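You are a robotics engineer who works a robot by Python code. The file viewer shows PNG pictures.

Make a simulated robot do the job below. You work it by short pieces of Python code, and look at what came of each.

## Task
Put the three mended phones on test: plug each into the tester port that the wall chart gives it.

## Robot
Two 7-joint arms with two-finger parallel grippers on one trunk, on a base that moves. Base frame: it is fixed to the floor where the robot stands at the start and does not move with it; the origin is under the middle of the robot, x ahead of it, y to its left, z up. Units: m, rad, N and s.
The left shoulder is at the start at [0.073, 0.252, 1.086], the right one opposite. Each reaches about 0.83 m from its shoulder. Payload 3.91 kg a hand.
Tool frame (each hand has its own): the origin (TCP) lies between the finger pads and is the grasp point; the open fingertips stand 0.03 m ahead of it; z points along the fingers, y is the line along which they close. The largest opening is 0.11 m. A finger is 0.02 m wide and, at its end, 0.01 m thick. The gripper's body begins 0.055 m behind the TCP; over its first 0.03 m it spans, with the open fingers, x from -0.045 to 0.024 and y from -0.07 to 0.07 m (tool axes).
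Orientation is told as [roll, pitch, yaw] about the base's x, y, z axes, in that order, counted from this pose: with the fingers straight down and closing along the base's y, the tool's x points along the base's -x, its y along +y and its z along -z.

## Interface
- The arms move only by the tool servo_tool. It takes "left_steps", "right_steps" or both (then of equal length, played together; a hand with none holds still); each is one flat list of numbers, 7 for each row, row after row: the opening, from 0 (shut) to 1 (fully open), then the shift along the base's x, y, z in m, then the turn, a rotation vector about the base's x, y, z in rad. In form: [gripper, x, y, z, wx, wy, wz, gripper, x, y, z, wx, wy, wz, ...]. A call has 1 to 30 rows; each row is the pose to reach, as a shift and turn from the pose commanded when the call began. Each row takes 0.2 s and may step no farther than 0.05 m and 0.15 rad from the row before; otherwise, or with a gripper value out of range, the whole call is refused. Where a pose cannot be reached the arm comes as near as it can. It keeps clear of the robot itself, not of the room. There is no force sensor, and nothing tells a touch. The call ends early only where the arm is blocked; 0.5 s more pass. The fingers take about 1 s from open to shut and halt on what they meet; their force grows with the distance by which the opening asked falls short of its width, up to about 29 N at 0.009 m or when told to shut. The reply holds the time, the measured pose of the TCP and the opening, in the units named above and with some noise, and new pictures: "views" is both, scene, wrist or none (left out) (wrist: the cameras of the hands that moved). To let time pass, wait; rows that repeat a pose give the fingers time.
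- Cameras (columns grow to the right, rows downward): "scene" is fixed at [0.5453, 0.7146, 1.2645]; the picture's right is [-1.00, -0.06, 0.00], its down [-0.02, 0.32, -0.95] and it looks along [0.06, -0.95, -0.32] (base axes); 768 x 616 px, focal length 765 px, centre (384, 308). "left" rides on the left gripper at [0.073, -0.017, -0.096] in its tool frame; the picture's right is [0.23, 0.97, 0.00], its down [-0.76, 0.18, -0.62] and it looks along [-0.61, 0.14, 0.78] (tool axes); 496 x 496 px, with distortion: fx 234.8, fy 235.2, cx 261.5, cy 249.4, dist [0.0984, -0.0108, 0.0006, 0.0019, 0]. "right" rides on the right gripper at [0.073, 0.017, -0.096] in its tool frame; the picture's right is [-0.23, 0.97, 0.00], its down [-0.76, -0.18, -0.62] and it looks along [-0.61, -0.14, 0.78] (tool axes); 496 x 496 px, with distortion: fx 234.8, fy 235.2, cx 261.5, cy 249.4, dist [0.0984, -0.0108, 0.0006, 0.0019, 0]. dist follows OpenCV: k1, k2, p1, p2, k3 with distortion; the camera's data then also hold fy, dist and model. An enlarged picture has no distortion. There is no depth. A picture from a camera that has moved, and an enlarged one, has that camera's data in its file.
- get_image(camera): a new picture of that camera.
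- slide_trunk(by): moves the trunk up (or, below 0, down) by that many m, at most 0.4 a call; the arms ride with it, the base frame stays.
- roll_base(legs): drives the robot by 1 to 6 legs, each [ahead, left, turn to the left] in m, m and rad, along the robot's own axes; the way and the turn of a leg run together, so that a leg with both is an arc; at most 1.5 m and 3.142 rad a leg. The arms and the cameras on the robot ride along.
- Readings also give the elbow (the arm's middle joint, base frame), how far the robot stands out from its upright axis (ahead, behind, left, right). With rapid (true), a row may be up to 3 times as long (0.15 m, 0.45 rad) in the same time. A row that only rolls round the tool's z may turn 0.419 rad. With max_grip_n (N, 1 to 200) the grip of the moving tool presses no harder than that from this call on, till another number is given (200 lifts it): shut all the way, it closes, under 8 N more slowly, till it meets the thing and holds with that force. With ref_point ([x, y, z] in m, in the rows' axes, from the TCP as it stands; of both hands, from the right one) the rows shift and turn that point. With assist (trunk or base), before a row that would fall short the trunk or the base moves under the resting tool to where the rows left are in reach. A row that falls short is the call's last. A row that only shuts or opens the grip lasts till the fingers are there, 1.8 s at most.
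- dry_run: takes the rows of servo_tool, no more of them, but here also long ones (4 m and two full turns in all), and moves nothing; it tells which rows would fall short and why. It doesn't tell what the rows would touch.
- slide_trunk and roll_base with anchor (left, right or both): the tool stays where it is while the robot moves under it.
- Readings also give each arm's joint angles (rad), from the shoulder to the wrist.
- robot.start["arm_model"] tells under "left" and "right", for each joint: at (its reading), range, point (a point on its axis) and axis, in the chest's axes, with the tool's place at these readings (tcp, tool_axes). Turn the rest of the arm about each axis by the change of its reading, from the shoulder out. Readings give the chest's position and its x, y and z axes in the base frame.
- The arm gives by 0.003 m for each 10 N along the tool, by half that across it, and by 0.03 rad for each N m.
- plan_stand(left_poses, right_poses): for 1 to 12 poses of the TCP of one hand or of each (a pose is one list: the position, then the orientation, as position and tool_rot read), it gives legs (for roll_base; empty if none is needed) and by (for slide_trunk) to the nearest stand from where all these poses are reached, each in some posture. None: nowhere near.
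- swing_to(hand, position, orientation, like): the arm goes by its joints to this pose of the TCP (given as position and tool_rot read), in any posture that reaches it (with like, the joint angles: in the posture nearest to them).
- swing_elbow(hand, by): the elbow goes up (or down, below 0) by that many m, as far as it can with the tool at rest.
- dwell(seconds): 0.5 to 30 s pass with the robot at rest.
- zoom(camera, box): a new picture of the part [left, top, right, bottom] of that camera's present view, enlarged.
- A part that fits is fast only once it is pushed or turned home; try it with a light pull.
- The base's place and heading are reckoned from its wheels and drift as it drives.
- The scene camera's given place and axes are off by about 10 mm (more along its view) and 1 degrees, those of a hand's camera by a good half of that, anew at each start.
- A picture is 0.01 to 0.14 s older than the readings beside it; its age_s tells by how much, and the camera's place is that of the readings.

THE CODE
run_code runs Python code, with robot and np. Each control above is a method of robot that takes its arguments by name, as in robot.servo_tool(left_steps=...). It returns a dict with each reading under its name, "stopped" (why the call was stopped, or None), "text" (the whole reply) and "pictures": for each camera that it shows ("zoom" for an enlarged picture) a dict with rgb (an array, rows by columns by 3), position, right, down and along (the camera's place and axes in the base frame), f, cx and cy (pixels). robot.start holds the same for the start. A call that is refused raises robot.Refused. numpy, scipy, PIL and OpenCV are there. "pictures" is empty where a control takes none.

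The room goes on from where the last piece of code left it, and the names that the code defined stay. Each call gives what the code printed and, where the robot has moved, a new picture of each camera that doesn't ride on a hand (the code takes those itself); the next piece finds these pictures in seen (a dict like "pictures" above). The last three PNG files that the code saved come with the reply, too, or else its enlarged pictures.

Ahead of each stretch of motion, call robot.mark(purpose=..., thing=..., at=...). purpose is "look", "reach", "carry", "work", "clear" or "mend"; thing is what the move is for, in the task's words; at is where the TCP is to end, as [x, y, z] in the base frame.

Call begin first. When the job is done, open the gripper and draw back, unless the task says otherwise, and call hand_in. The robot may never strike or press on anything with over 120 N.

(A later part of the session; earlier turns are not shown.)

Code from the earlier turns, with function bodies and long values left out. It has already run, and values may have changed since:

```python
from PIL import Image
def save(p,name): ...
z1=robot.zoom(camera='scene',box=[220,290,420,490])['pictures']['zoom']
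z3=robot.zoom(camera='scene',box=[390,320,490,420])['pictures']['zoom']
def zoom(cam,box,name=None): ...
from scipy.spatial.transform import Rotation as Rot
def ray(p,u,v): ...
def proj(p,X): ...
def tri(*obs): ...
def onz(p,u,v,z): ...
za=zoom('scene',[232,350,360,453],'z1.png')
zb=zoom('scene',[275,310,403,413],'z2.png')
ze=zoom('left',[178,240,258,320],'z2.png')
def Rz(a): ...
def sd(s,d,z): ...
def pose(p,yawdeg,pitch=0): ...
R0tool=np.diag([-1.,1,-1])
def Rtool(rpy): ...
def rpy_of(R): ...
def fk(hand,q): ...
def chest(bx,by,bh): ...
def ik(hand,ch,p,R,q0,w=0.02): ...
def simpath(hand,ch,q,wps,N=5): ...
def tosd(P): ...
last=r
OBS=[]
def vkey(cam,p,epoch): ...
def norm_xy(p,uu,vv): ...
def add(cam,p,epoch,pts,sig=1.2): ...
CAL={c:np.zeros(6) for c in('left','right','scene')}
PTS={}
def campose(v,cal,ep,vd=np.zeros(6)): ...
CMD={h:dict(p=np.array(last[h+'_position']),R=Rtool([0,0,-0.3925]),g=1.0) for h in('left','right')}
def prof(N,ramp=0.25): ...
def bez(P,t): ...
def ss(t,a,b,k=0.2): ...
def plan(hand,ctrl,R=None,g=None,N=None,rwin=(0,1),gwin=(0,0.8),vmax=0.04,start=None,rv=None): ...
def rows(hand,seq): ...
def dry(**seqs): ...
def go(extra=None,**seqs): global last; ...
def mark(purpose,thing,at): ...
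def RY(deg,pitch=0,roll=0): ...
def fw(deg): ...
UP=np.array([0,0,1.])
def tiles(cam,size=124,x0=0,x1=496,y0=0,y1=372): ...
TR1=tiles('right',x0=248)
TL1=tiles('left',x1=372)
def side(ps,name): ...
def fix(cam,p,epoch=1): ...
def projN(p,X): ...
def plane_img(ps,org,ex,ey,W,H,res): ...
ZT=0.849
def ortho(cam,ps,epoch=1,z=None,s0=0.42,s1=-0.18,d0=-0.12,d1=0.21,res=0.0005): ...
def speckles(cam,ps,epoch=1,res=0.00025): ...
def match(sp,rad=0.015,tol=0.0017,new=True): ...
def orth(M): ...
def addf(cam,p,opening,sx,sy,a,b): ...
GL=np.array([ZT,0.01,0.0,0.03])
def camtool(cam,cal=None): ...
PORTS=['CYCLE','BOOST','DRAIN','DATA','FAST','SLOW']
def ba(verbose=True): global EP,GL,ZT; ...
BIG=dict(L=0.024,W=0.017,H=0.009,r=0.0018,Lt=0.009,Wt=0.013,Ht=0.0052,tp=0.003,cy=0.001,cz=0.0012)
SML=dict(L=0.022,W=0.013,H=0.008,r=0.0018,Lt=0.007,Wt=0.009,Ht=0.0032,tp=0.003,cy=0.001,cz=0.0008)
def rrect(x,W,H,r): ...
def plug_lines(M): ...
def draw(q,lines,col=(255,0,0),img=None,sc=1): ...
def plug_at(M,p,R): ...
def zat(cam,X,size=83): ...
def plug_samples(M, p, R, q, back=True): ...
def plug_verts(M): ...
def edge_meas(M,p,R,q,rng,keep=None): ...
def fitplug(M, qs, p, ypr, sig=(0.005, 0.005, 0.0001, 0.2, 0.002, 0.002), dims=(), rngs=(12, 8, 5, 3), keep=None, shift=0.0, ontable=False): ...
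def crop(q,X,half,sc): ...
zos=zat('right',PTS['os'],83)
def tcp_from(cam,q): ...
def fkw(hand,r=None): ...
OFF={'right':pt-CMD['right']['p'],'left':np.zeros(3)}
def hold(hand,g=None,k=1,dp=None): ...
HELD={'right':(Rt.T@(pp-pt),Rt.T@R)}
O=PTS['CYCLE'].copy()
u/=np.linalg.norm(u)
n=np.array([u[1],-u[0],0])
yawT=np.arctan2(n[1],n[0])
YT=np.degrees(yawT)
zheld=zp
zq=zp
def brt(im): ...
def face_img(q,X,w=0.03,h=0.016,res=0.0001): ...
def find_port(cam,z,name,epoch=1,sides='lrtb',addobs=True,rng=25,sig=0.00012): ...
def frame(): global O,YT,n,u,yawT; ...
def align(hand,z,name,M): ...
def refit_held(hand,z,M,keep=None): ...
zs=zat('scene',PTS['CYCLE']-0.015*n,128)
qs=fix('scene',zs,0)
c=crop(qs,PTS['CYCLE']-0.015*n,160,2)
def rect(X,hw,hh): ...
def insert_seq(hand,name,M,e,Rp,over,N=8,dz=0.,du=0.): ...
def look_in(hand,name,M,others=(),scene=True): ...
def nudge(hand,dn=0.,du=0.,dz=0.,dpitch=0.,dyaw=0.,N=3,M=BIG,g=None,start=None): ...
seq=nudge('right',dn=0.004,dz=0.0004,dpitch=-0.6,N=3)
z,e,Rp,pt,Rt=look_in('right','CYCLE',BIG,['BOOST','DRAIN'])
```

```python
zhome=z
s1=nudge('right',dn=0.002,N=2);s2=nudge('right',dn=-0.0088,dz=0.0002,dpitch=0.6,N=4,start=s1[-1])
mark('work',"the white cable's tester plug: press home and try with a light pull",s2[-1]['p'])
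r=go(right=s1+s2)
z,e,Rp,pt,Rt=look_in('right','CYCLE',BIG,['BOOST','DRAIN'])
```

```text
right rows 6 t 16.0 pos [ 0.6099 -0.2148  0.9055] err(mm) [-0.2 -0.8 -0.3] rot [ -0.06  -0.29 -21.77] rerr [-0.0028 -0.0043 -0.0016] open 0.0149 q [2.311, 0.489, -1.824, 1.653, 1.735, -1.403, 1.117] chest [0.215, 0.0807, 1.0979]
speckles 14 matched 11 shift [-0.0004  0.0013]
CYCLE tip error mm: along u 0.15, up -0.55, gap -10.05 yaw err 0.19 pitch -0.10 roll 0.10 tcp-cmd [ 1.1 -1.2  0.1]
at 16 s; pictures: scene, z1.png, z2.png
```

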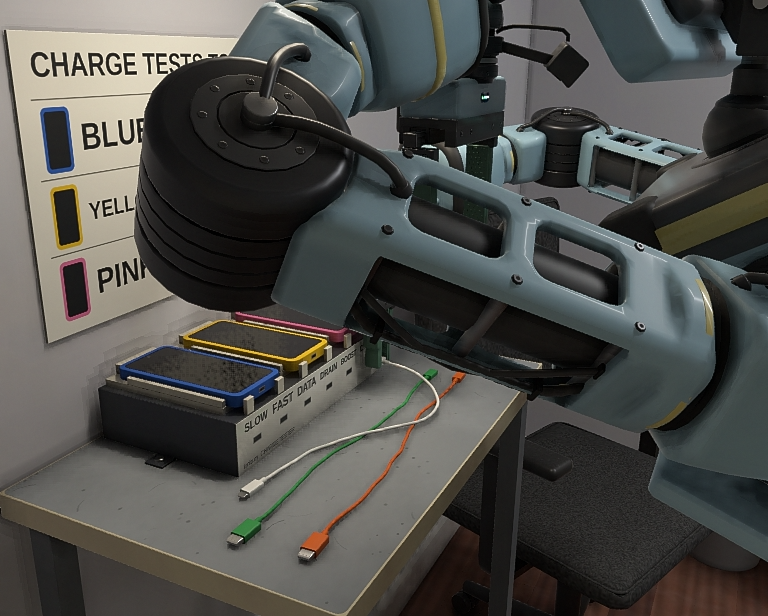

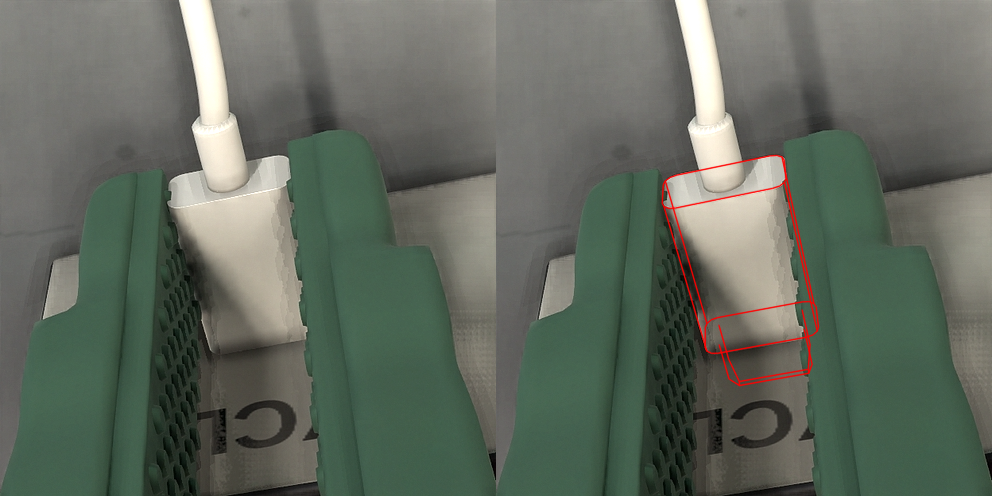

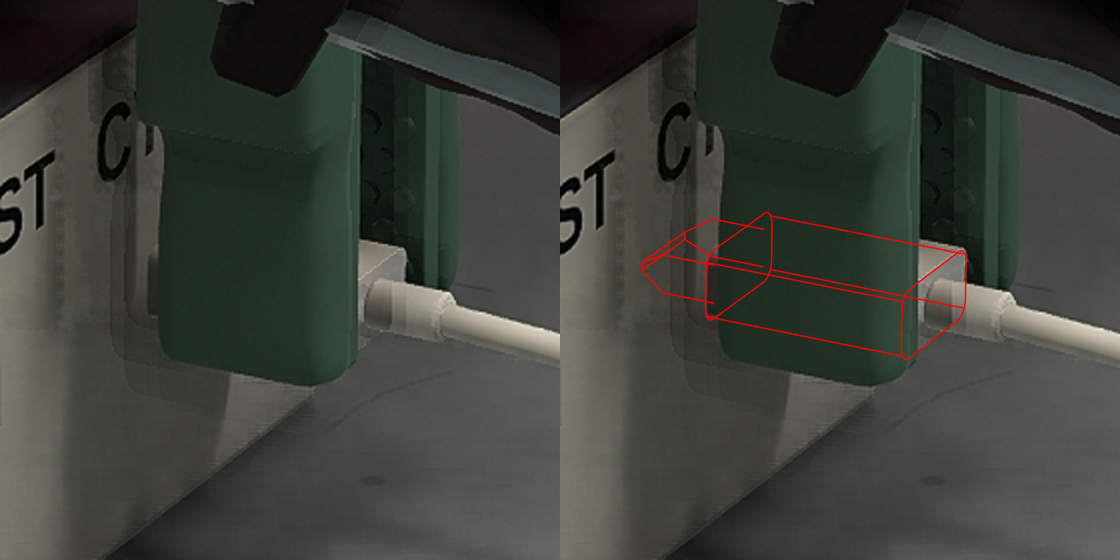

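```python
def locate(M,qs,p0,yaw,name='z1.png',rngs=(12,8,5,3),shift=1.0,sig=(.005,.005,.0001,.2,.002,.002),half=120,sc=1.5):
    p0=np.array(p0,float);p0[2]=ZT+M['H']/2
    Mx,pp,ypr,R,sh=fitplug(M,qs,p0,[np.radians(yaw),0,0],shift=shift,rngs=rngs,sig=sig)
    print('plug',pp,tosd(pp),np.degrees(ypr),sh.ravel());row=[]
    for qq,s in zip(qs,sh):
        q2=dict(qq);q2['cx']+=s[0];q2['cy']+=s[1];c=crop(q2,pp-R[:,0]*0.008,half,sc);row.append(draw(c,plug_at(Mx,pp,R)))
    side(row,name);return pp,np.degrees(ypr[0])
zo=zat('right',PTS['os'],100)
osp,osy=locate(SML,[fix('right',zo),fix('right',zos),fix('scene',z3,0)],PTS['os']+0.011*fw(-110),-110,'z1.png',half=200,sc=1)
zo2=zat('left',PTS['ob'],83);zo3=zat('scene',PTS['ob'],128)
obp,oby=locate(BIG,[fix('left',zo2),fix('scene',zo3,0),fix('left',ze,0)],PTS['ob']+0.012*fw(68),68,'z2.png')
```

```text
plug [ 0.4996 -0.2433  0.8529] [-0.0677  0.1086  0.8529] [-109.2116    0.0754    0.0156] [ 0.3518 -0.0868 -0.7146 -0.1611  0.0545  0.1049]
plug [0.6416 0.1627 0.8537] [0.3618 0.1302 0.8537] [70.8814  0.0506 -0.009 ] [ 1.2165 -0.1034  0.0032 -0.9787 -0.2343 -0.1011]
at 16 s; pictures: z1.png, z2.png
```

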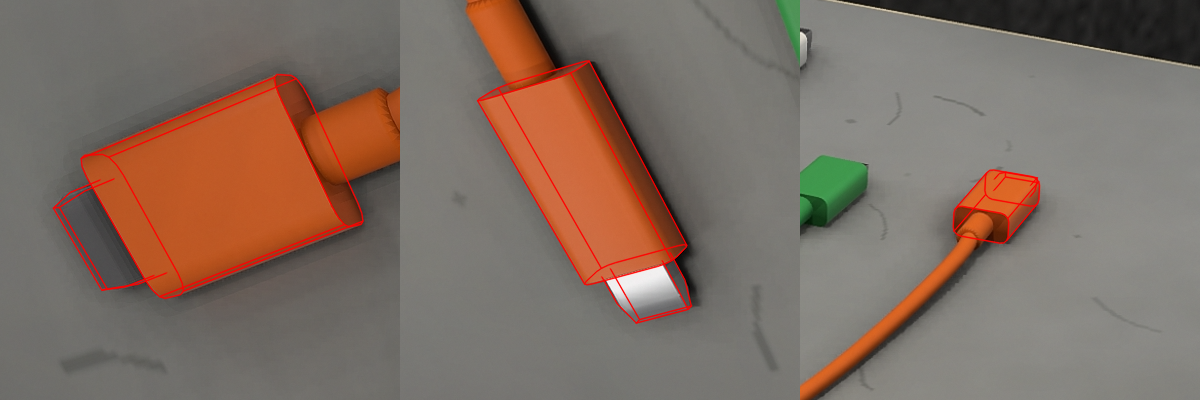

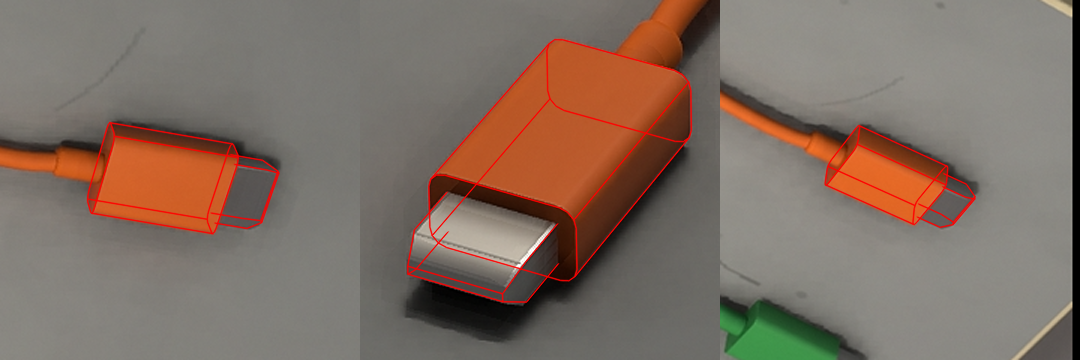

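```python
OFF['right']=np.array([0.,-0.0003,0.0008])
s1=nudge('right',dn=0.0013,N=1,g=0.16)+hold('right',0.26,2,0.0013*n)
c=s1[-1]
s2=plan('right',[c['p']+[0,0,0.034]-0.002*n],N=3,start=c)
mark('clear',"the white cable's tester plug",s2[-1]['p'])
r=go(right=s1+s2)
zw=zat('right',PTS['CYCLE']-0.012*n,110);save(zw,'z1.png')
GB=0.0155;GS=0.015
tR=osp-GS*fw(osy);tR[2]=ZT+0.03+0.02
tL=obp-GB*fw(oby);tL[2]=ZT+0.03+0.025
c=CMD['right']['p']
sR=plan('right',[c+[0,0,0.02]-0.03*n,tR+[0,0,0.06],tR-OFF['right']],R=RY(osy),g=0.25,rwin=(0.0,0.9),N=16)
sL=plan('left',[tL+[0,0,0.14],tL],R=RY(oby),g=0.3,N=16,rwin=(0,0.92))
for s in sR: print(tosd(s['p']),np.round(np.degrees(rpy_of(s['R'])[2])))
dry(right=sR,left=sL)
```

```text
right rows 6 t 17.6 pos [ 0.608  -0.2145  0.9408] err(mm) [-1.5 -0.8  1. ] rot [ -0.06  -0.29 -21.77] rerr [-0.0028 -0.0043 -0.0016] open 0.0291 q [2.368, 0.492, -1.801, 1.653, 1.787, -1.45, 1.11] chest [0.2146, 0.0798, 1.0983]
[0.001  0.0199 0.9411] -23.0
[0.0004 0.0241 0.9434] -27.0
[-0.0013  0.0307  0.9464] -34.0
[-0.0048  0.0396  0.9492] -41.0
[-0.0098  0.0495  0.9511] -49.0
[-0.0154  0.0592  0.9517] -56.0
[-0.0215  0.0687  0.9509] -64.0
[-0.0278  0.0777  0.9487] -72.0
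[-0.0341  0.0863  0.945 ] -79.0
[-0.0401  0.094   0.9394] -87.0
[-0.0453  0.1006  0.9319] -94.0
[-0.0492  0.1054  0.9225] -102.0
[-0.0514  0.1081  0.9132] -107.0
[-0.0523  0.1091  0.9059] -109.0
[-0.0525  0.1094  0.901 ] -109.0
[-0.0525  0.1094  0.8987] -109.0
every row is in reach
at 18 s; pictures: scene, z1.png
```

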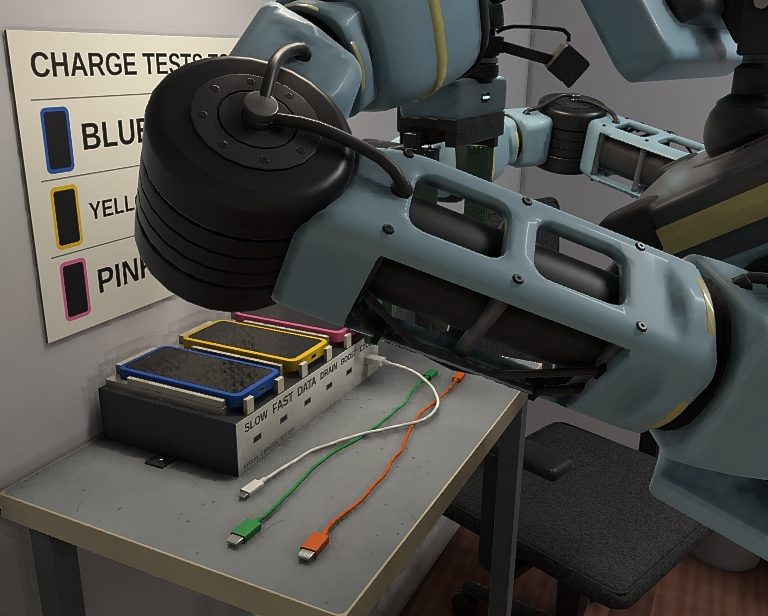

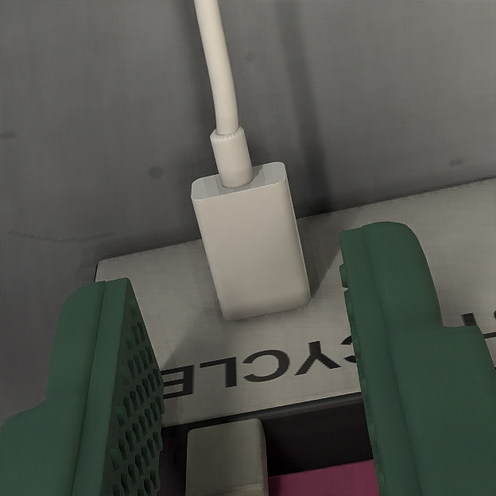

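```python
mark('reach',"the orange cable's two plugs",tL-[0,0,0.024])
r=go(right=sR,left=sL)
def survey(hand,others=(),new=True,rad=0.008):
    T=tiles(hand,y1=248);match(speckles(hand,T),rad=rad,new=new)
    for m in others: find_port(hand,zat(hand,PTS[m],83),m)
    return T
TL=survey('left');TR=survey('right')
fl3=zoom('left',[180,170,263,253]);fl4=zoom('left',[255,195,338,278]);side([fl3,fl4],'z3.png')
opL=last['left_opening']
ba(False);frame()
zl=zat('left',obp-0.01*fw(oby),100);zr=zat('right',osp-0.01*fw(osy),100)
obp,oby=locate(BIG,[fix('left',zl)],obp,oby,'z1.png',half=200,sc=1,shift=0)
osp,osy=locate(SML,[fix('right',zr)],osp,osy,'z2.png',half=200,sc=1,shift=0)
for h,z in (('left',zl),('right',zr)):
    pt,Rt=tcp_from(h,fix(h,z));print(h,'tcp-cmd',(pt-CMD[h]['p'])*1e3,np.degrees(rpy_of(Rt)),np.degrees(rpy_of(CMD[h]['R'])))
print(ZT)
```

```text
right rows 16 t 21.2 pos [ 0.503  -0.2304  0.8975] err(mm) [-1.6 -1.6 -1.2] rot [   0.06    0.   -109.32] rerr [-0.0003 -0.0009 -0.0019] open 0.0279 q [2.447, 0.723, -1.986, 2.08, 1.712, -1.292, 2.8] chest [0.2146, 0.0802, 1.1008]
left rows 16 t 21.2 pos [0.635  0.148  0.9036] err(mm) [-1.5 -0.  -0.9] rot [ 0.29  0.06 70.76] rerr [ 0.0007  0.0051 -0.0021] open 0.0331 q [2.244, 0.941, -1.721, 2.187, 1.623, -1.494, 2.864] chest [0.2146, 0.0802, 1.1008]
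speckles 15 matched 12 shift [ 0.0009 -0.0004]
speckles 12 matched 8 shift [ 0.0013 -0.0005]
plug [0.6412 0.1627 0.8537] [0.3617 0.13   0.8537] [70.722   0.0174  0.007 ] [ 0. -0.]
plug [ 0.4994 -0.2432  0.8531] [-0.0677  0.1087  0.8531] [-109.2165    0.0174    0.0012] [-0. -0.]
left tcp-cmd [-1.1395 -0.6187  0.6162] [ 0.181   0.0219 70.6718] [ 0.      0.     70.8814]
right tcp-cmd [-0.4502 -1.5602  0.6351] [   0.0655   -0.0644 -109.3165] [   0.        0.     -109.2116]
0.8495895202121124
at 21 s; pictures: scene, z3.png, z1.png, z2.png
```

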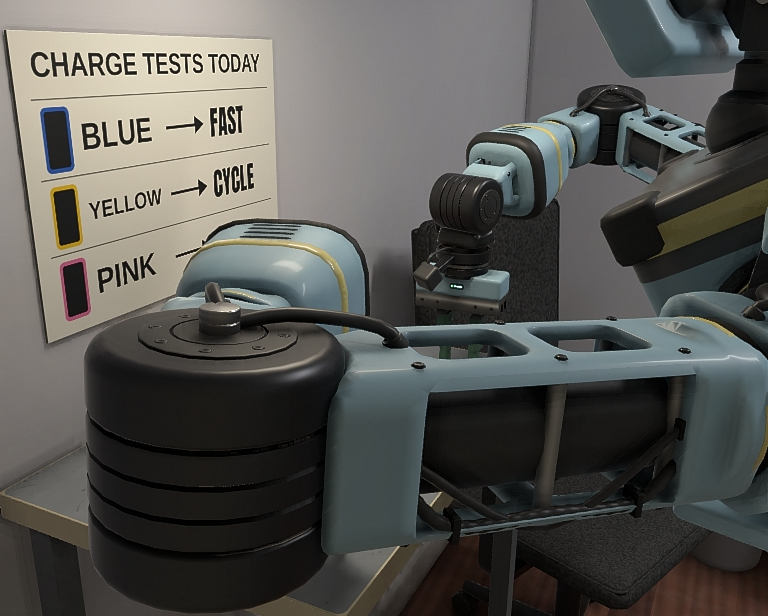

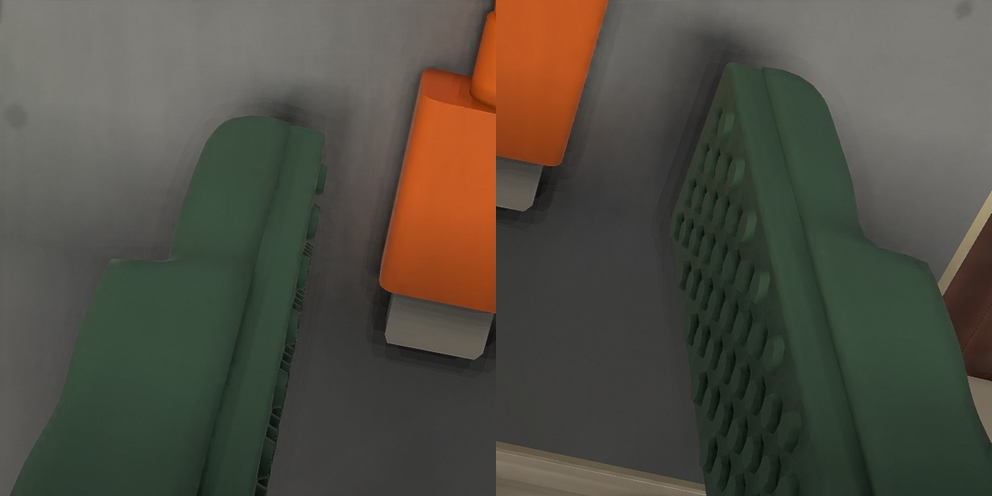

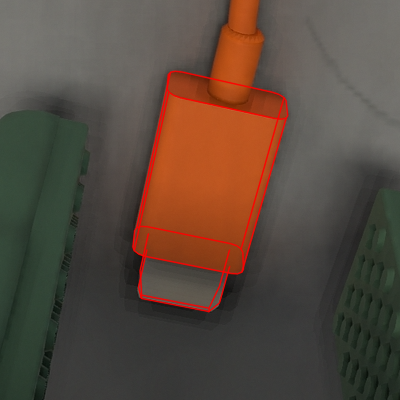

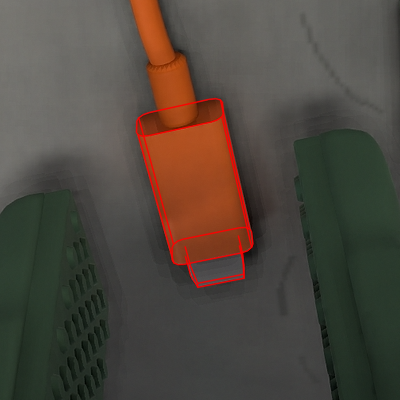

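```python
addf('left',fl3,opL,1,-1,324,132);addf('left',fl4,opL,1,1,233,62);addf('left',fl4,opL,-1,1,175,237)
ba(False);frame();print(CAL,GL)
obp,oby=locate(BIG,[fix('left',zl)],obp,oby,'z1.png',half=200,sc=1,shift=0,rngs=(5,3))
osp,osy=locate(SML,[fix('right',zr)],osp,osy,'z2.png',half=200,sc=1,shift=0,rngs=(5,3))
def grasp_seq(hand,z,pp,yaw,back,gap,gnear,N=4):
    pt,Rt=tcp_from(hand,fix(hand,z));off=pt-CMD[hand]['p'];OFF[hand]=off
    dy=np.degrees(rpy_of(Rt)[2]-rpy_of(CMD[hand]['R'])[2])
    t=pp-back*fw(yaw);t[2]=ZT+0.03+gap
    s=plan(hand,[t-off+[0,0,0.012],t-off],R=RY(yaw-dy*0.7),g=gnear,N=N,gwin=(0.3,1))
    return s+[dict(s[-1],g=gnear*0.8),dict(s[-1],g=0.0)],t
sL,tL=grasp_seq('left',zl,obp,oby,GB,0.0012,0.25);sR,tR=grasp_seq('right',zr,osp,osy,GS,0.001,0.22)
mark('reach',"the orange cable's two plugs",tL)
r=go(right=sR,left=sL)
zl=zat('left',obp-0.01*fw(oby),100);zr=zat('right',osp-0.01*fw(osy),100)
TL=survey('left',rad=0.005);TR=survey('right',rad=0.005);ba(False);frame()
HELD['left']=(np.array([-GB,0,0.0271]),R0tool.copy());HELD['right']=(np.array([-GS,0,0.0275]),R0tool.copy())
ims=[]
for h,z,M in(('left',zl,BIG),('right',zr,SML)):
    refit_held(h,z,M);q=fix(h,z);pt,Rt=tcp_from(h,q);print(h,'gap',pt[2]-0.03-ZT,'tcp-cmd',(pt-CMD[h]['p'])*1e3)
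    ims.append(draw(q,plug_at(M,pt+Rt@HELD[h][0],Rt@HELD[h][1])))
side(ims,'z1.png');side([zl,zr],'z2.png');ZH={'left':zl,'right':zr}
```

```text
{'left': array([ 0.0005,  0.0013,  0.0046,  0.0028,  0.0021, -0.0031]), 'right': array([-0.0046, -0.0022, -0.0116,  0.0014, -0.0093,  0.0029]), 'scene': array([-0.0011,  0.0007,  0.0011,  0.0067,  0.0031, -0.012 ])} [0.8498 0.0097 0.0008 0.03  ]
plug [0.6411 0.1627 0.8539] [0.3617 0.13   0.8539] [70.7303  0.0187  0.0076] [ 0. -0.]
plug [ 0.4994 -0.2431  0.8533] [-0.0677  0.1086  0.8533] [-109.2018    0.017     0.001 ] [-0. -0.]
right rows 6 t 23.1 pos [ 0.5039 -0.2278  0.8803] err(mm) [-1.  -0.5  0.1] rot [   0.06    0.   -109.21] rerr [-0.0003 -0.0009 -0.0014] open 0.0116 q [2.409, 0.71, -2.0, 2.079, 1.667, -1.265, 2.819] chest [0.2146, 0.0803, 1.1009]
left rows 6 t 23.1 pos [0.6364 0.1486 0.8807] err(mm) [-0.8  0.1  0.4] rot [-0.11 -0.23 70.76] rerr [ 0.0031 -0.0032 -0.0021] open 0.0147 q [2.196, 0.941, -1.744, 2.187, 1.557, -1.461, 2.869] chest [0.2146, 0.0803, 1.1009]
speckles 11 matched 11 shift [0.0022 0.0007]
speckles 8 matched 7 shift [-0.0002  0.0001]
held [-0.0151 -0.0001  0.0278] [-0.0137  0.0738  0.1401]
left gap 0.0018958613717812156 tcp-cmd [-1.6786 -0.2049  1.5263]
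held [-0.016  -0.      0.0272] [ 0.2616  0.0214 -0.1681]
right gap 0.0006338305015132217 tcp-cmd [-0.8016 -0.5194  0.3837]
at 23 s; pictures: scene, z1.png, z2.png
```

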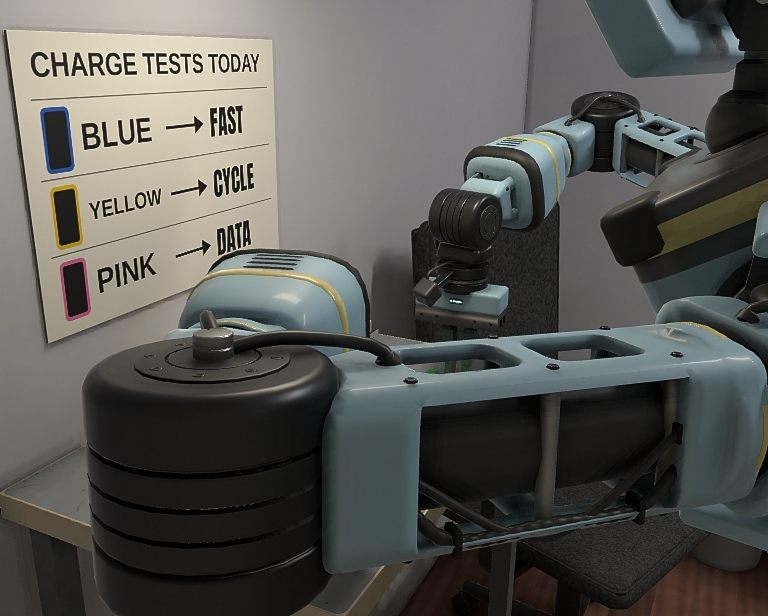

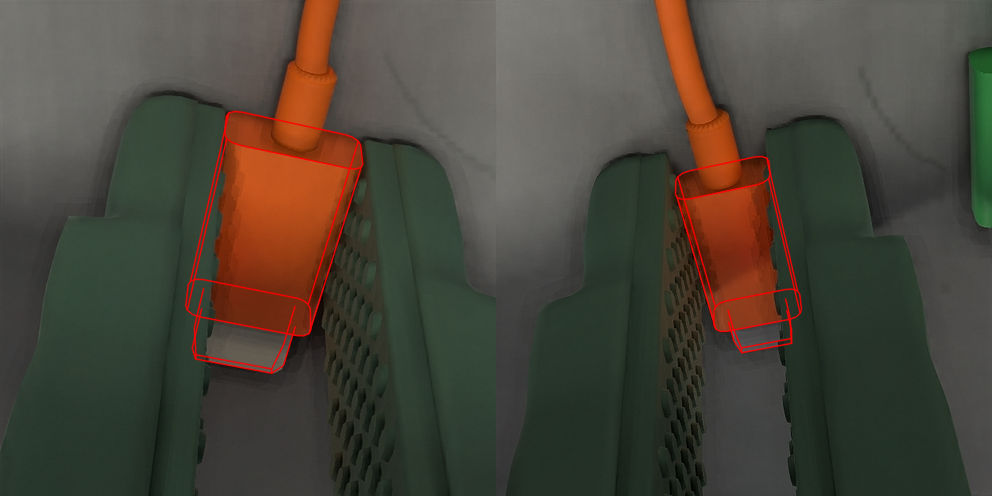

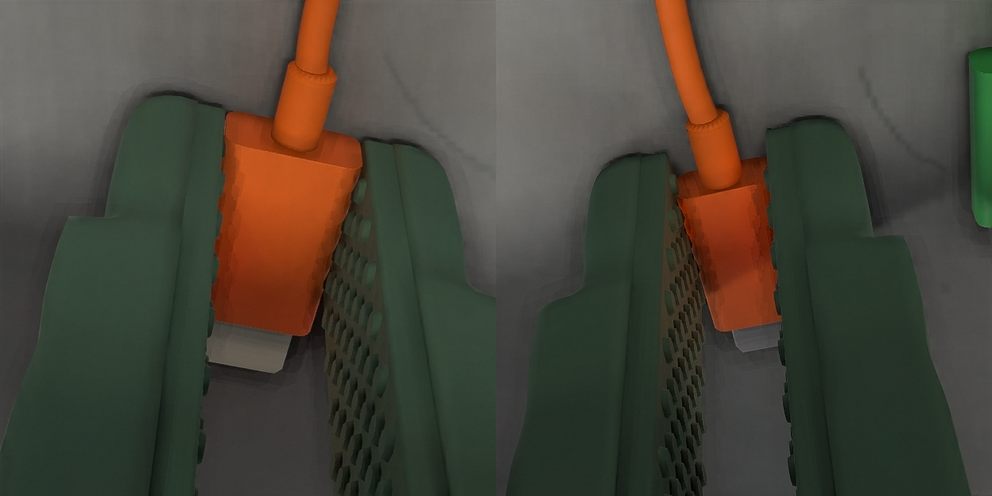

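```python
Rg=RY(YT)
tL=PTS['DATA']-0.018*n-Rg@HELD['left'][0];OFF['left']=np.array([-0.001,-0.0004,0.0012])
tR=sd(-0.05,0.055,0.965)
cL=CMD['left']['p'];cR=CMD['right']['p'];N=20
sL=plan('left',[cL+[0,0,0.035]-0.01*u,sd(0.27,0.20,0.91),sd(0.15,0.12,0.955),tL-OFF['left']],R=Rg,rwin=(0.04,0.85),N=N)
sR=plan('right',[cR+[0,0,0.02]-0.01*n,sd(-0.05,0.21,0.885),sd(-0.05,0.13,0.97),tR],R=Rg,rwin=(0.04,0.85),N=N)
def tails(sL,sR):
    for a,b in zip([CMD['left']]+sL,[CMD['right']]+sR):
        ta=a['p']+a['R']@[0.017,0,0.027];tb=b['p']+b['R']@[0.015,0,0.027]
        print(tosd(ta),round(np.degrees(rpy_of(a['R'])[2])),tosd(tb),round(np.degrees(rpy_of(b['R'])[2])),round(np.linalg.norm(ta-tb),4))
tails(sL,sR);dry(left=sL,right=sR)
```

```text
[0.3302 0.1269 0.8533] 71 [-0.0359  0.1102  0.8532] -109 0.3665
[0.3291 0.1272 0.8564] 71 [-0.0359  0.1113  0.8549] -109 0.3653
[0.3258 0.1292 0.8618] 69 [-0.0359  0.1148  0.8575] -108 0.3621
[0.3193 0.134  0.8681] 66 [-0.036   0.1211  0.8604] -104 0.3555
[0.309  0.141  0.8741] 60 [-0.0362  0.1301  0.8634] -99 0.3455
[0.2951 0.1486 0.8797] 52 [-0.0366  0.1412  0.8674] -92 0.3319
[0.2788 0.1545 0.8847] 45 [-0.0371  0.1523  0.8733] -85 0.3162
[0.2623 0.1577 0.8889] 38 [-0.0379  0.1596  0.8826] -78 0.3002
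[0.2458 0.1581 0.8925] 31 [-0.0388  0.1593  0.8936] -72 0.2846
[0.2298 0.1558 0.8956] 24 [-0.0399  0.1544  0.9029] -65 0.2699
[0.2147 0.1509 0.8982] 17 [-0.0412  0.1475  0.9107] -58 0.2563
[0.2006 0.1436 0.9   ] 9 [-0.0427  0.1395  0.9174] -51 0.244
[0.1879 0.134  0.901 ] 2 [-0.0442  0.1306  0.9232] -45 0.2332
[0.1768 0.1223 0.9009] -5 [-0.0459  0.1211  0.9281] -38 0.2244
[0.1676 0.1087 0.8995] -12 [-0.0476  0.111   0.9321] -31 0.2177
[0.1602 0.0936 0.8966] -18 [-0.0489  0.1003  0.9352] -26 0.2127
[0.1552 0.0789 0.8925] -21 [-0.0497  0.0904  0.9371] -23 0.21
[0.1524 0.067  0.888 ] -22 [-0.05    0.0822  0.938 ] -22 0.2091
[0.1512 0.0581 0.8841] -22 [-0.05    0.0761  0.9382] -22 0.2091
[0.1508 0.0522 0.8811] -22 [-0.05    0.072   0.9381] -22 0.2097
[0.1508 0.0493 0.8795] -22 [-0.05   0.07   0.938] -22 0.2102
every row is in reach
at 23 s; pictures: scene
```

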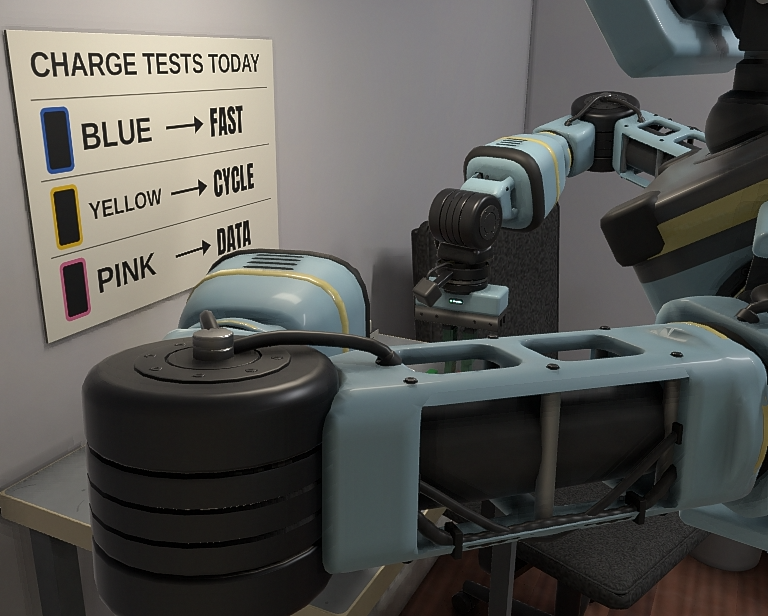

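```python
mark('carry',"the orange cable: its tester plug to the DATA port",tL)
r=go(left=sL,right=sR)
Lx=robot.get_image(camera='left')['pictures']['left'];Rx=robot.get_image(camera='right')['pictures']['right'];side([Lx,Rx],'z3.png')
def pre_look(hand,name,M,others,sides):
    z=zat(hand,PTS[name]-0.012*n,100);zc=zat(hand,PTS[name],83);T=tiles(hand,y1=248)
    match(speckles(hand,T),rad=0.005,new=False)
    vs=[find_port(hand,zc,name,sides=sides)]+[find_port(hand,zat(hand,PTS[m],83),m) for m in others]
    ba(False);frame();e,Rp,pt,Rt=align(hand,z,name,M);q=fix(hand,z);pl=plug_at(M,pt+Rt@HELD[hand][0],Rp)
    side([brt(z['rgb']),draw(q,pl,img=brt(z['rgb']))],'z1.png');side(vs,'z2.png')
    return z,e,Rp,pt,Rt
z,e,Rp,pt,Rt=pre_look('left','DATA',BIG,['DRAIN','FAST'],'ltb')
```

```text
left rows 20 t 27.6 pos [ 0.6506 -0.0694  0.9081] err(mm) [-1.4 -0.1  1.6] rot [  0.     0.06 -21.89] rerr [0.0004 0.0009 0.0027] open 0.0147 q [2.166, 0.279, -1.634, 1.564, 1.634, -1.525, 1.292] chest [0.2147, 0.0803, 1.1007]
right rows 20 t 27.6 pos [ 0.5539 -0.2474  0.9656] err(mm) [-1.7 -0.5  0.6] rot [  0.    -0.4  -22.12] rerr [-0.0026 -0.0065 -0.0013] open 0.0116 q [2.456, 0.672, -1.826, 1.85, 1.822, -1.466, 1.124] chest [0.2147, 0.0803, 1.1007]
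speckles 8 matched 8 shift [ 0.0002 -0.0002]
DATA tip error mm: along u 0.53, up -0.78, gap 8.89 yaw err 0.24 pitch 0.04 roll 0.07 tcp-cmd [-1.1  0.1  0.5]
at 28 s; pictures: scene, z3.png, z1.png, z2.png
```

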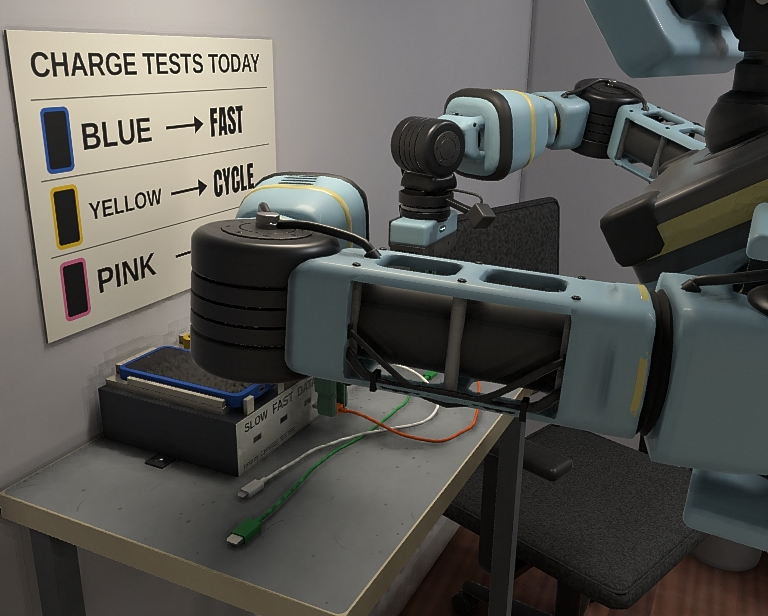

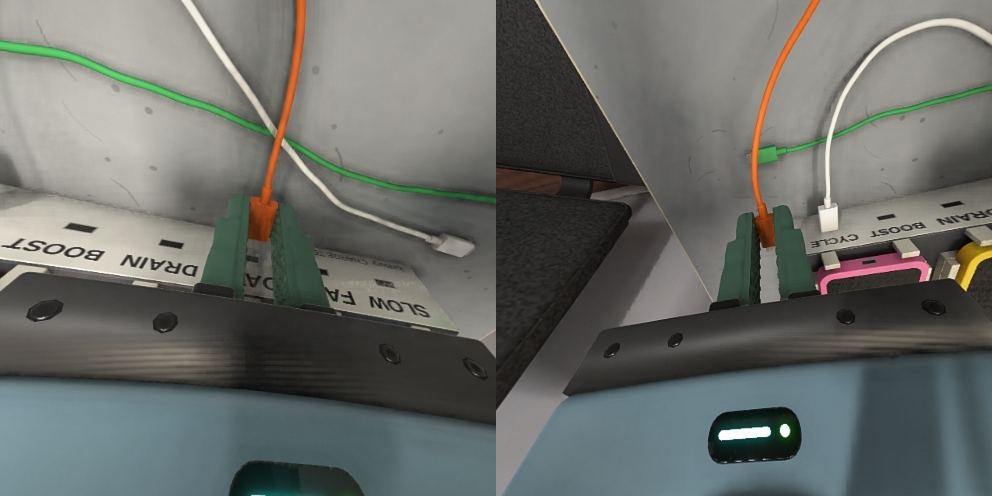

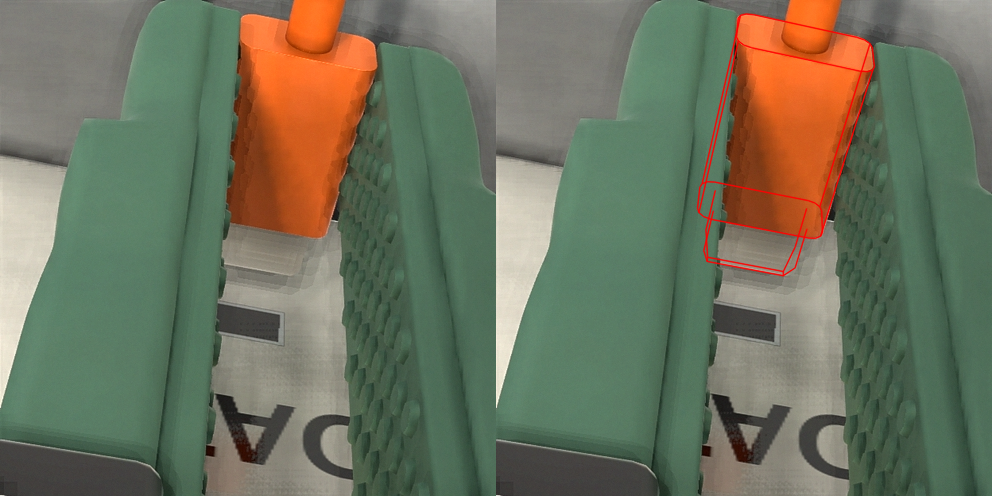

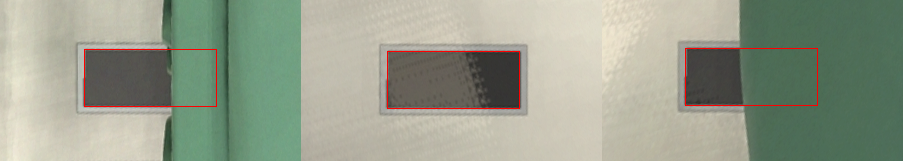

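```python
zq=z
find_port('left',zat('left',PTS['BOOST'],83),'BOOST')
TR=survey('right',['BOOST','DRAIN'],rad=0.005)
vp=find_port('right',zat('right',PTS['pink'],83),'pink');vy=find_port('right',zat('right',PTS['yellow'],83),'yellow');side([vp,vy],'z2.png')
ba(False);frame();refit_held('left',ZH['left'],BIG);refit_held('right',ZH['right'],SML)
e,Rp,pt,Rt=align('left',zq,'DATA',BIG)
def scene_check(hand,name,M,pt,Rt,fn='z1.png'):
    zs=zat('scene',PTS[name]-0.015*n,128);c=crop(fix('scene',zs,0),PTS[name]-0.018*n,160,2)
    hw,hh=(.0066,.00285) if name in PORTS else (.00475,.00185)
    side([brt(c['rgb']),draw(c,plug_at(M,pt+Rt@HELD[hand][0],Rt@HELD[hand][1])+[rect(PTS[name],hw,hh)],img=brt(c['rgb']))],fn)
    print('scene px/mm up',projN(c,np.array([PTS[name]+0.001*UP]))-projN(c,np.array([PTS[name]])),'n',projN(c,np.array([PTS[name]+0.001*n]))-projN(c,np.array([PTS[name]])))
scene_check('left','DATA',BIG,pt,Rt)
for m in ['pink','yellow','blue']: print(m,tosd(PTS[m]))
```

```text
speckles 12 matched 10 shift [-0.0004  0.0002]
held [-0.015  -0.0001  0.0278] [0.0282 0.0987 0.131 ]
held [-0.0159 -0.      0.027 ] [ 0.2643  0.0474 -0.1662]
DATA tip error mm: along u 0.55, up -0.81, gap 8.85 yaw err 0.27 pitch 0.07 roll 0.06 tcp-cmd [-1.1  0.1  0.5]
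scene px/mm up [[-0.1954 -9.4421]] n [[-8.8711 -2.0725]]
pink [ 0.02   -0.006   0.9268]
yellow [ 0.1225 -0.0074  0.9248]
blue [ 0.2303 -0.0057  0.9269]
at 28 s; pictures: z2.png, z1.png
```

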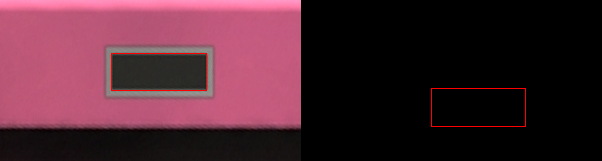

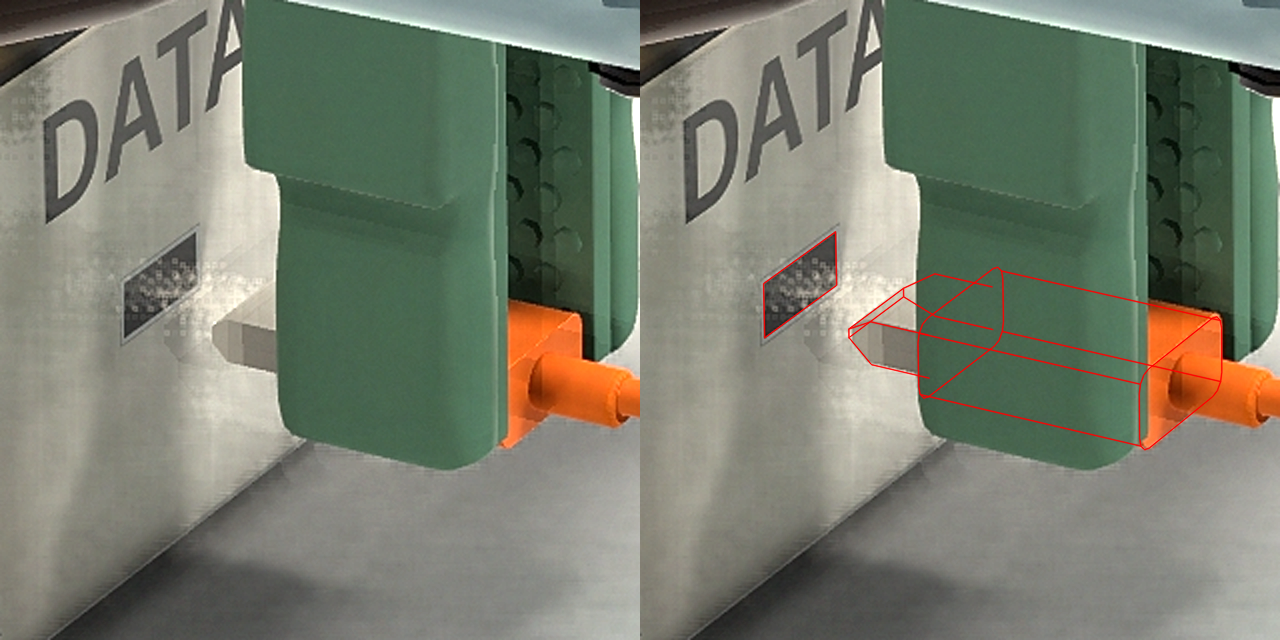

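```python
kR=vkey('right',Rx,1);OBS[:]=[o for o in OBS if not(o[0]==kR and o[1]=='yellow')];ba(False);frame()
e,Rp,pt,Rt=align('left',zq,'DATA',BIG)
def push_seq(hand,name,M,e,Rp,over=0.0075,dz=0.,du=0.,dp=-0.6):
    s=insert_seq(hand,name,M,e,Rp,-0.003,N=6,dz=dz,du=du)
    return s+nudge(hand,dn=over+0.003,dpitch=dp,dz=0.0003,N=5,start=s[-1])
s1=push_seq('left','DATA',BIG,e,Rp,dz=-0.0002)
s2=[s1[-1]]+nudge('left',dn=-0.0092,dpitch=0.6,dz=-0.0003,N=4,start=s1[-1])
mark('work',"the orange cable's tester plug, into the DATA port",s2[-1]['p'])
r=go(left=s1+s2)
z,e,Rp,pt,Rt=look_in('left','DATA',BIG,['BOOST','DRAIN'])
```

```text
DATA tip error mm: along u 0.55, up -0.80, gap 8.87 yaw err 0.28 pitch 0.08 roll 0.07 tcp-cmd [-1.1  0.1  0.5]
left rows 16 t 31.0 pos [ 0.6691 -0.0759  0.9076] err(mm) [1.9 0.  0.5] rot [  0.06  -0.17 -22.23] rerr [-0.0002 -0.0032  0.0017] open 0.0147 q [2.189, 0.257, -1.648, 1.489, 1.651, -1.52, 1.229] chest [0.2141, 0.0805, 1.0959]
speckles 8 matched 7 shift [0.0002 0.0008]
DATA tip error mm: along u 0.09, up -0.22, gap -9.86 yaw err -0.16 pitch -0.04 roll 0.15 tcp-cmd [ 0.9 -0.7  0.3]
at 31 s; pictures: scene, z1.png, z2.png
```

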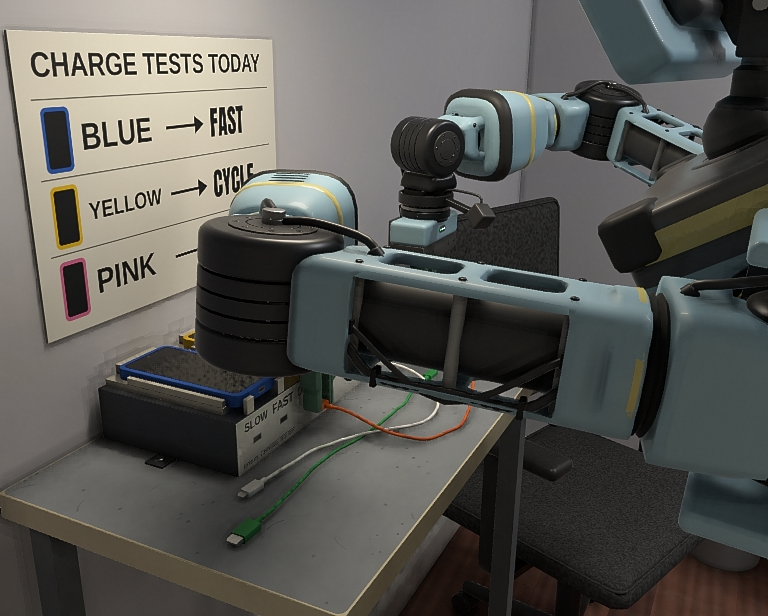

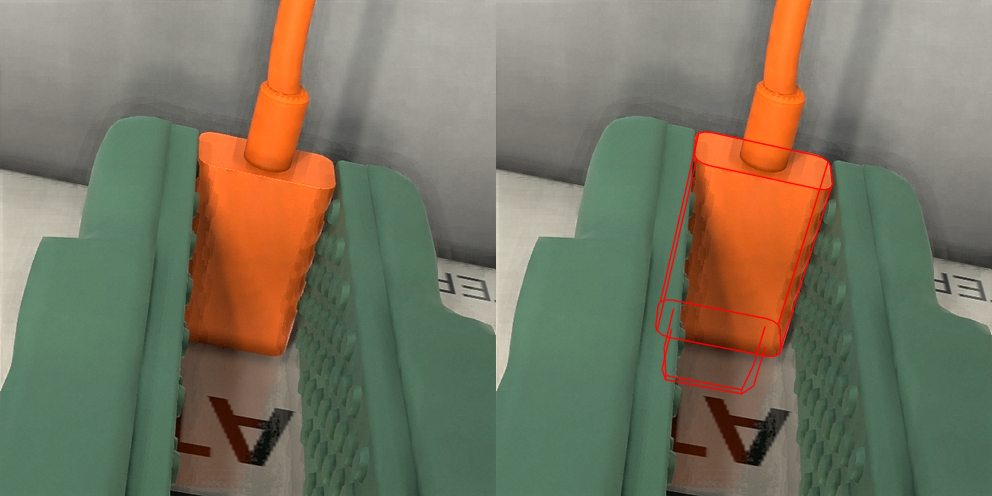

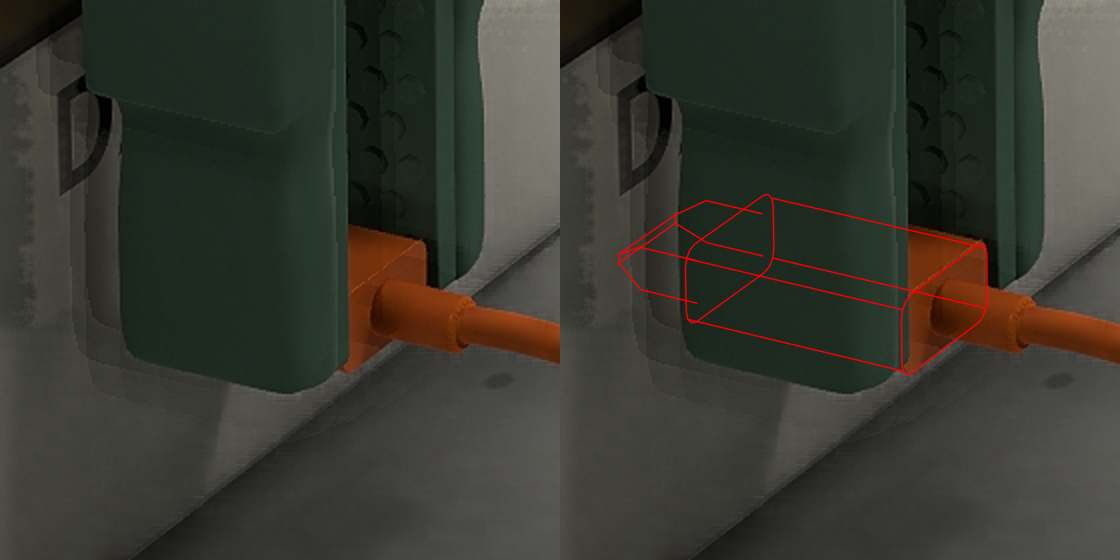

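```python
zw=zat('left',PTS['ws'],83);zw2=zat('scene',PTS['ws'],128)
wsp,wsy=locate(SML,[fix('left',zw),fix('scene',zw2,0)],PTS['ws']+0.011*fw(67),67,'z1.png',half=160,sc=1.5)
# finger step corner
pc,Rc=camtool('left')
for p,(a,b),xx in[(fl3,(112,260),0.012),(fl3,(172,260),0.0097),(fl4,(430,262),0.012),(fl3,(20,470),0.012)]:
    d=Rc@np.r_[norm_xy(p,a,b),1];print('finger',pc+d*(xx-pc[0])/d[0],'pad at',opL/2)
# tester corner, post, phone heights from the scene zoom
def onface(q,a,b,d=0):
    o,dd=ray(q,a,b);return tosd(o+dd*((O-d*n-o)@n)/(dd@n))
q1=fix('scene',z1,0);qa=fix('scene',za,0)
print('corner top',onface(q1,125,414),'bottom',onface(q1,133,575),'right',onface(q1,564,120))
print('post SLOW',onface(qa,84,302,0),onface(qa,130,279,0),onface(qa,86,389,0),onface(qa,131,362,0))
print('post 2',onface(qa,268,185,0),onface(qa,311,163,0),onface(qa,271,265,0))
print('phone top',onface(qa,180,196,-0.006))
Image.fromarray(np.vstack([plane_img([qa,fix('scene',zb,0)],sd(0.3,0,0.945),-u,-UP,1400,400,0.00025),plane_img([fix('right',t) for t in TR1],sd(0.3,-0.04,0.932),-u,-n,1400,240,0.00025),plane_img([fix('left',t) for t in TL1],sd(0.3,-0.04,0.932),-u,-n,1400,240,0.00025)])).save('z2.png')
```

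```text
plug [0.7178 0.0747 0.8534] [0.3091 0.0254 0.8534] [62.4667  0.0204  0.0034] [-0.3396 -1.0753 -1.1986  0.0441]
finger [ 0.012  -0.0306 -0.0028] pad at 0.01655
finger [ 0.0097 -0.027   0.0026] pad at 0.01655
finger [ 0.012   0.0294 -0.0024] pad at 0.01655
finger [ 0.012  -0.0309 -0.0277] pad at 0.01655
corner top [0.2843 0.     0.9111] bottom [ 0.2846 -0.      0.8521] right [-0.0332  0.      0.9105]
post SLOW [0.2664 0.     0.9299] [0.2533 0.     0.9287] [0.267  0.     0.9139] [0.254  0.     0.9134]
post 2 [0.2111 0.     0.9297] [ 0.1972 -0.      0.9287] [0.211 0.    0.914]
phone top [ 0.2295 -0.006   0.9336]
at 31 s; pictures: z1.png, z2.png
```

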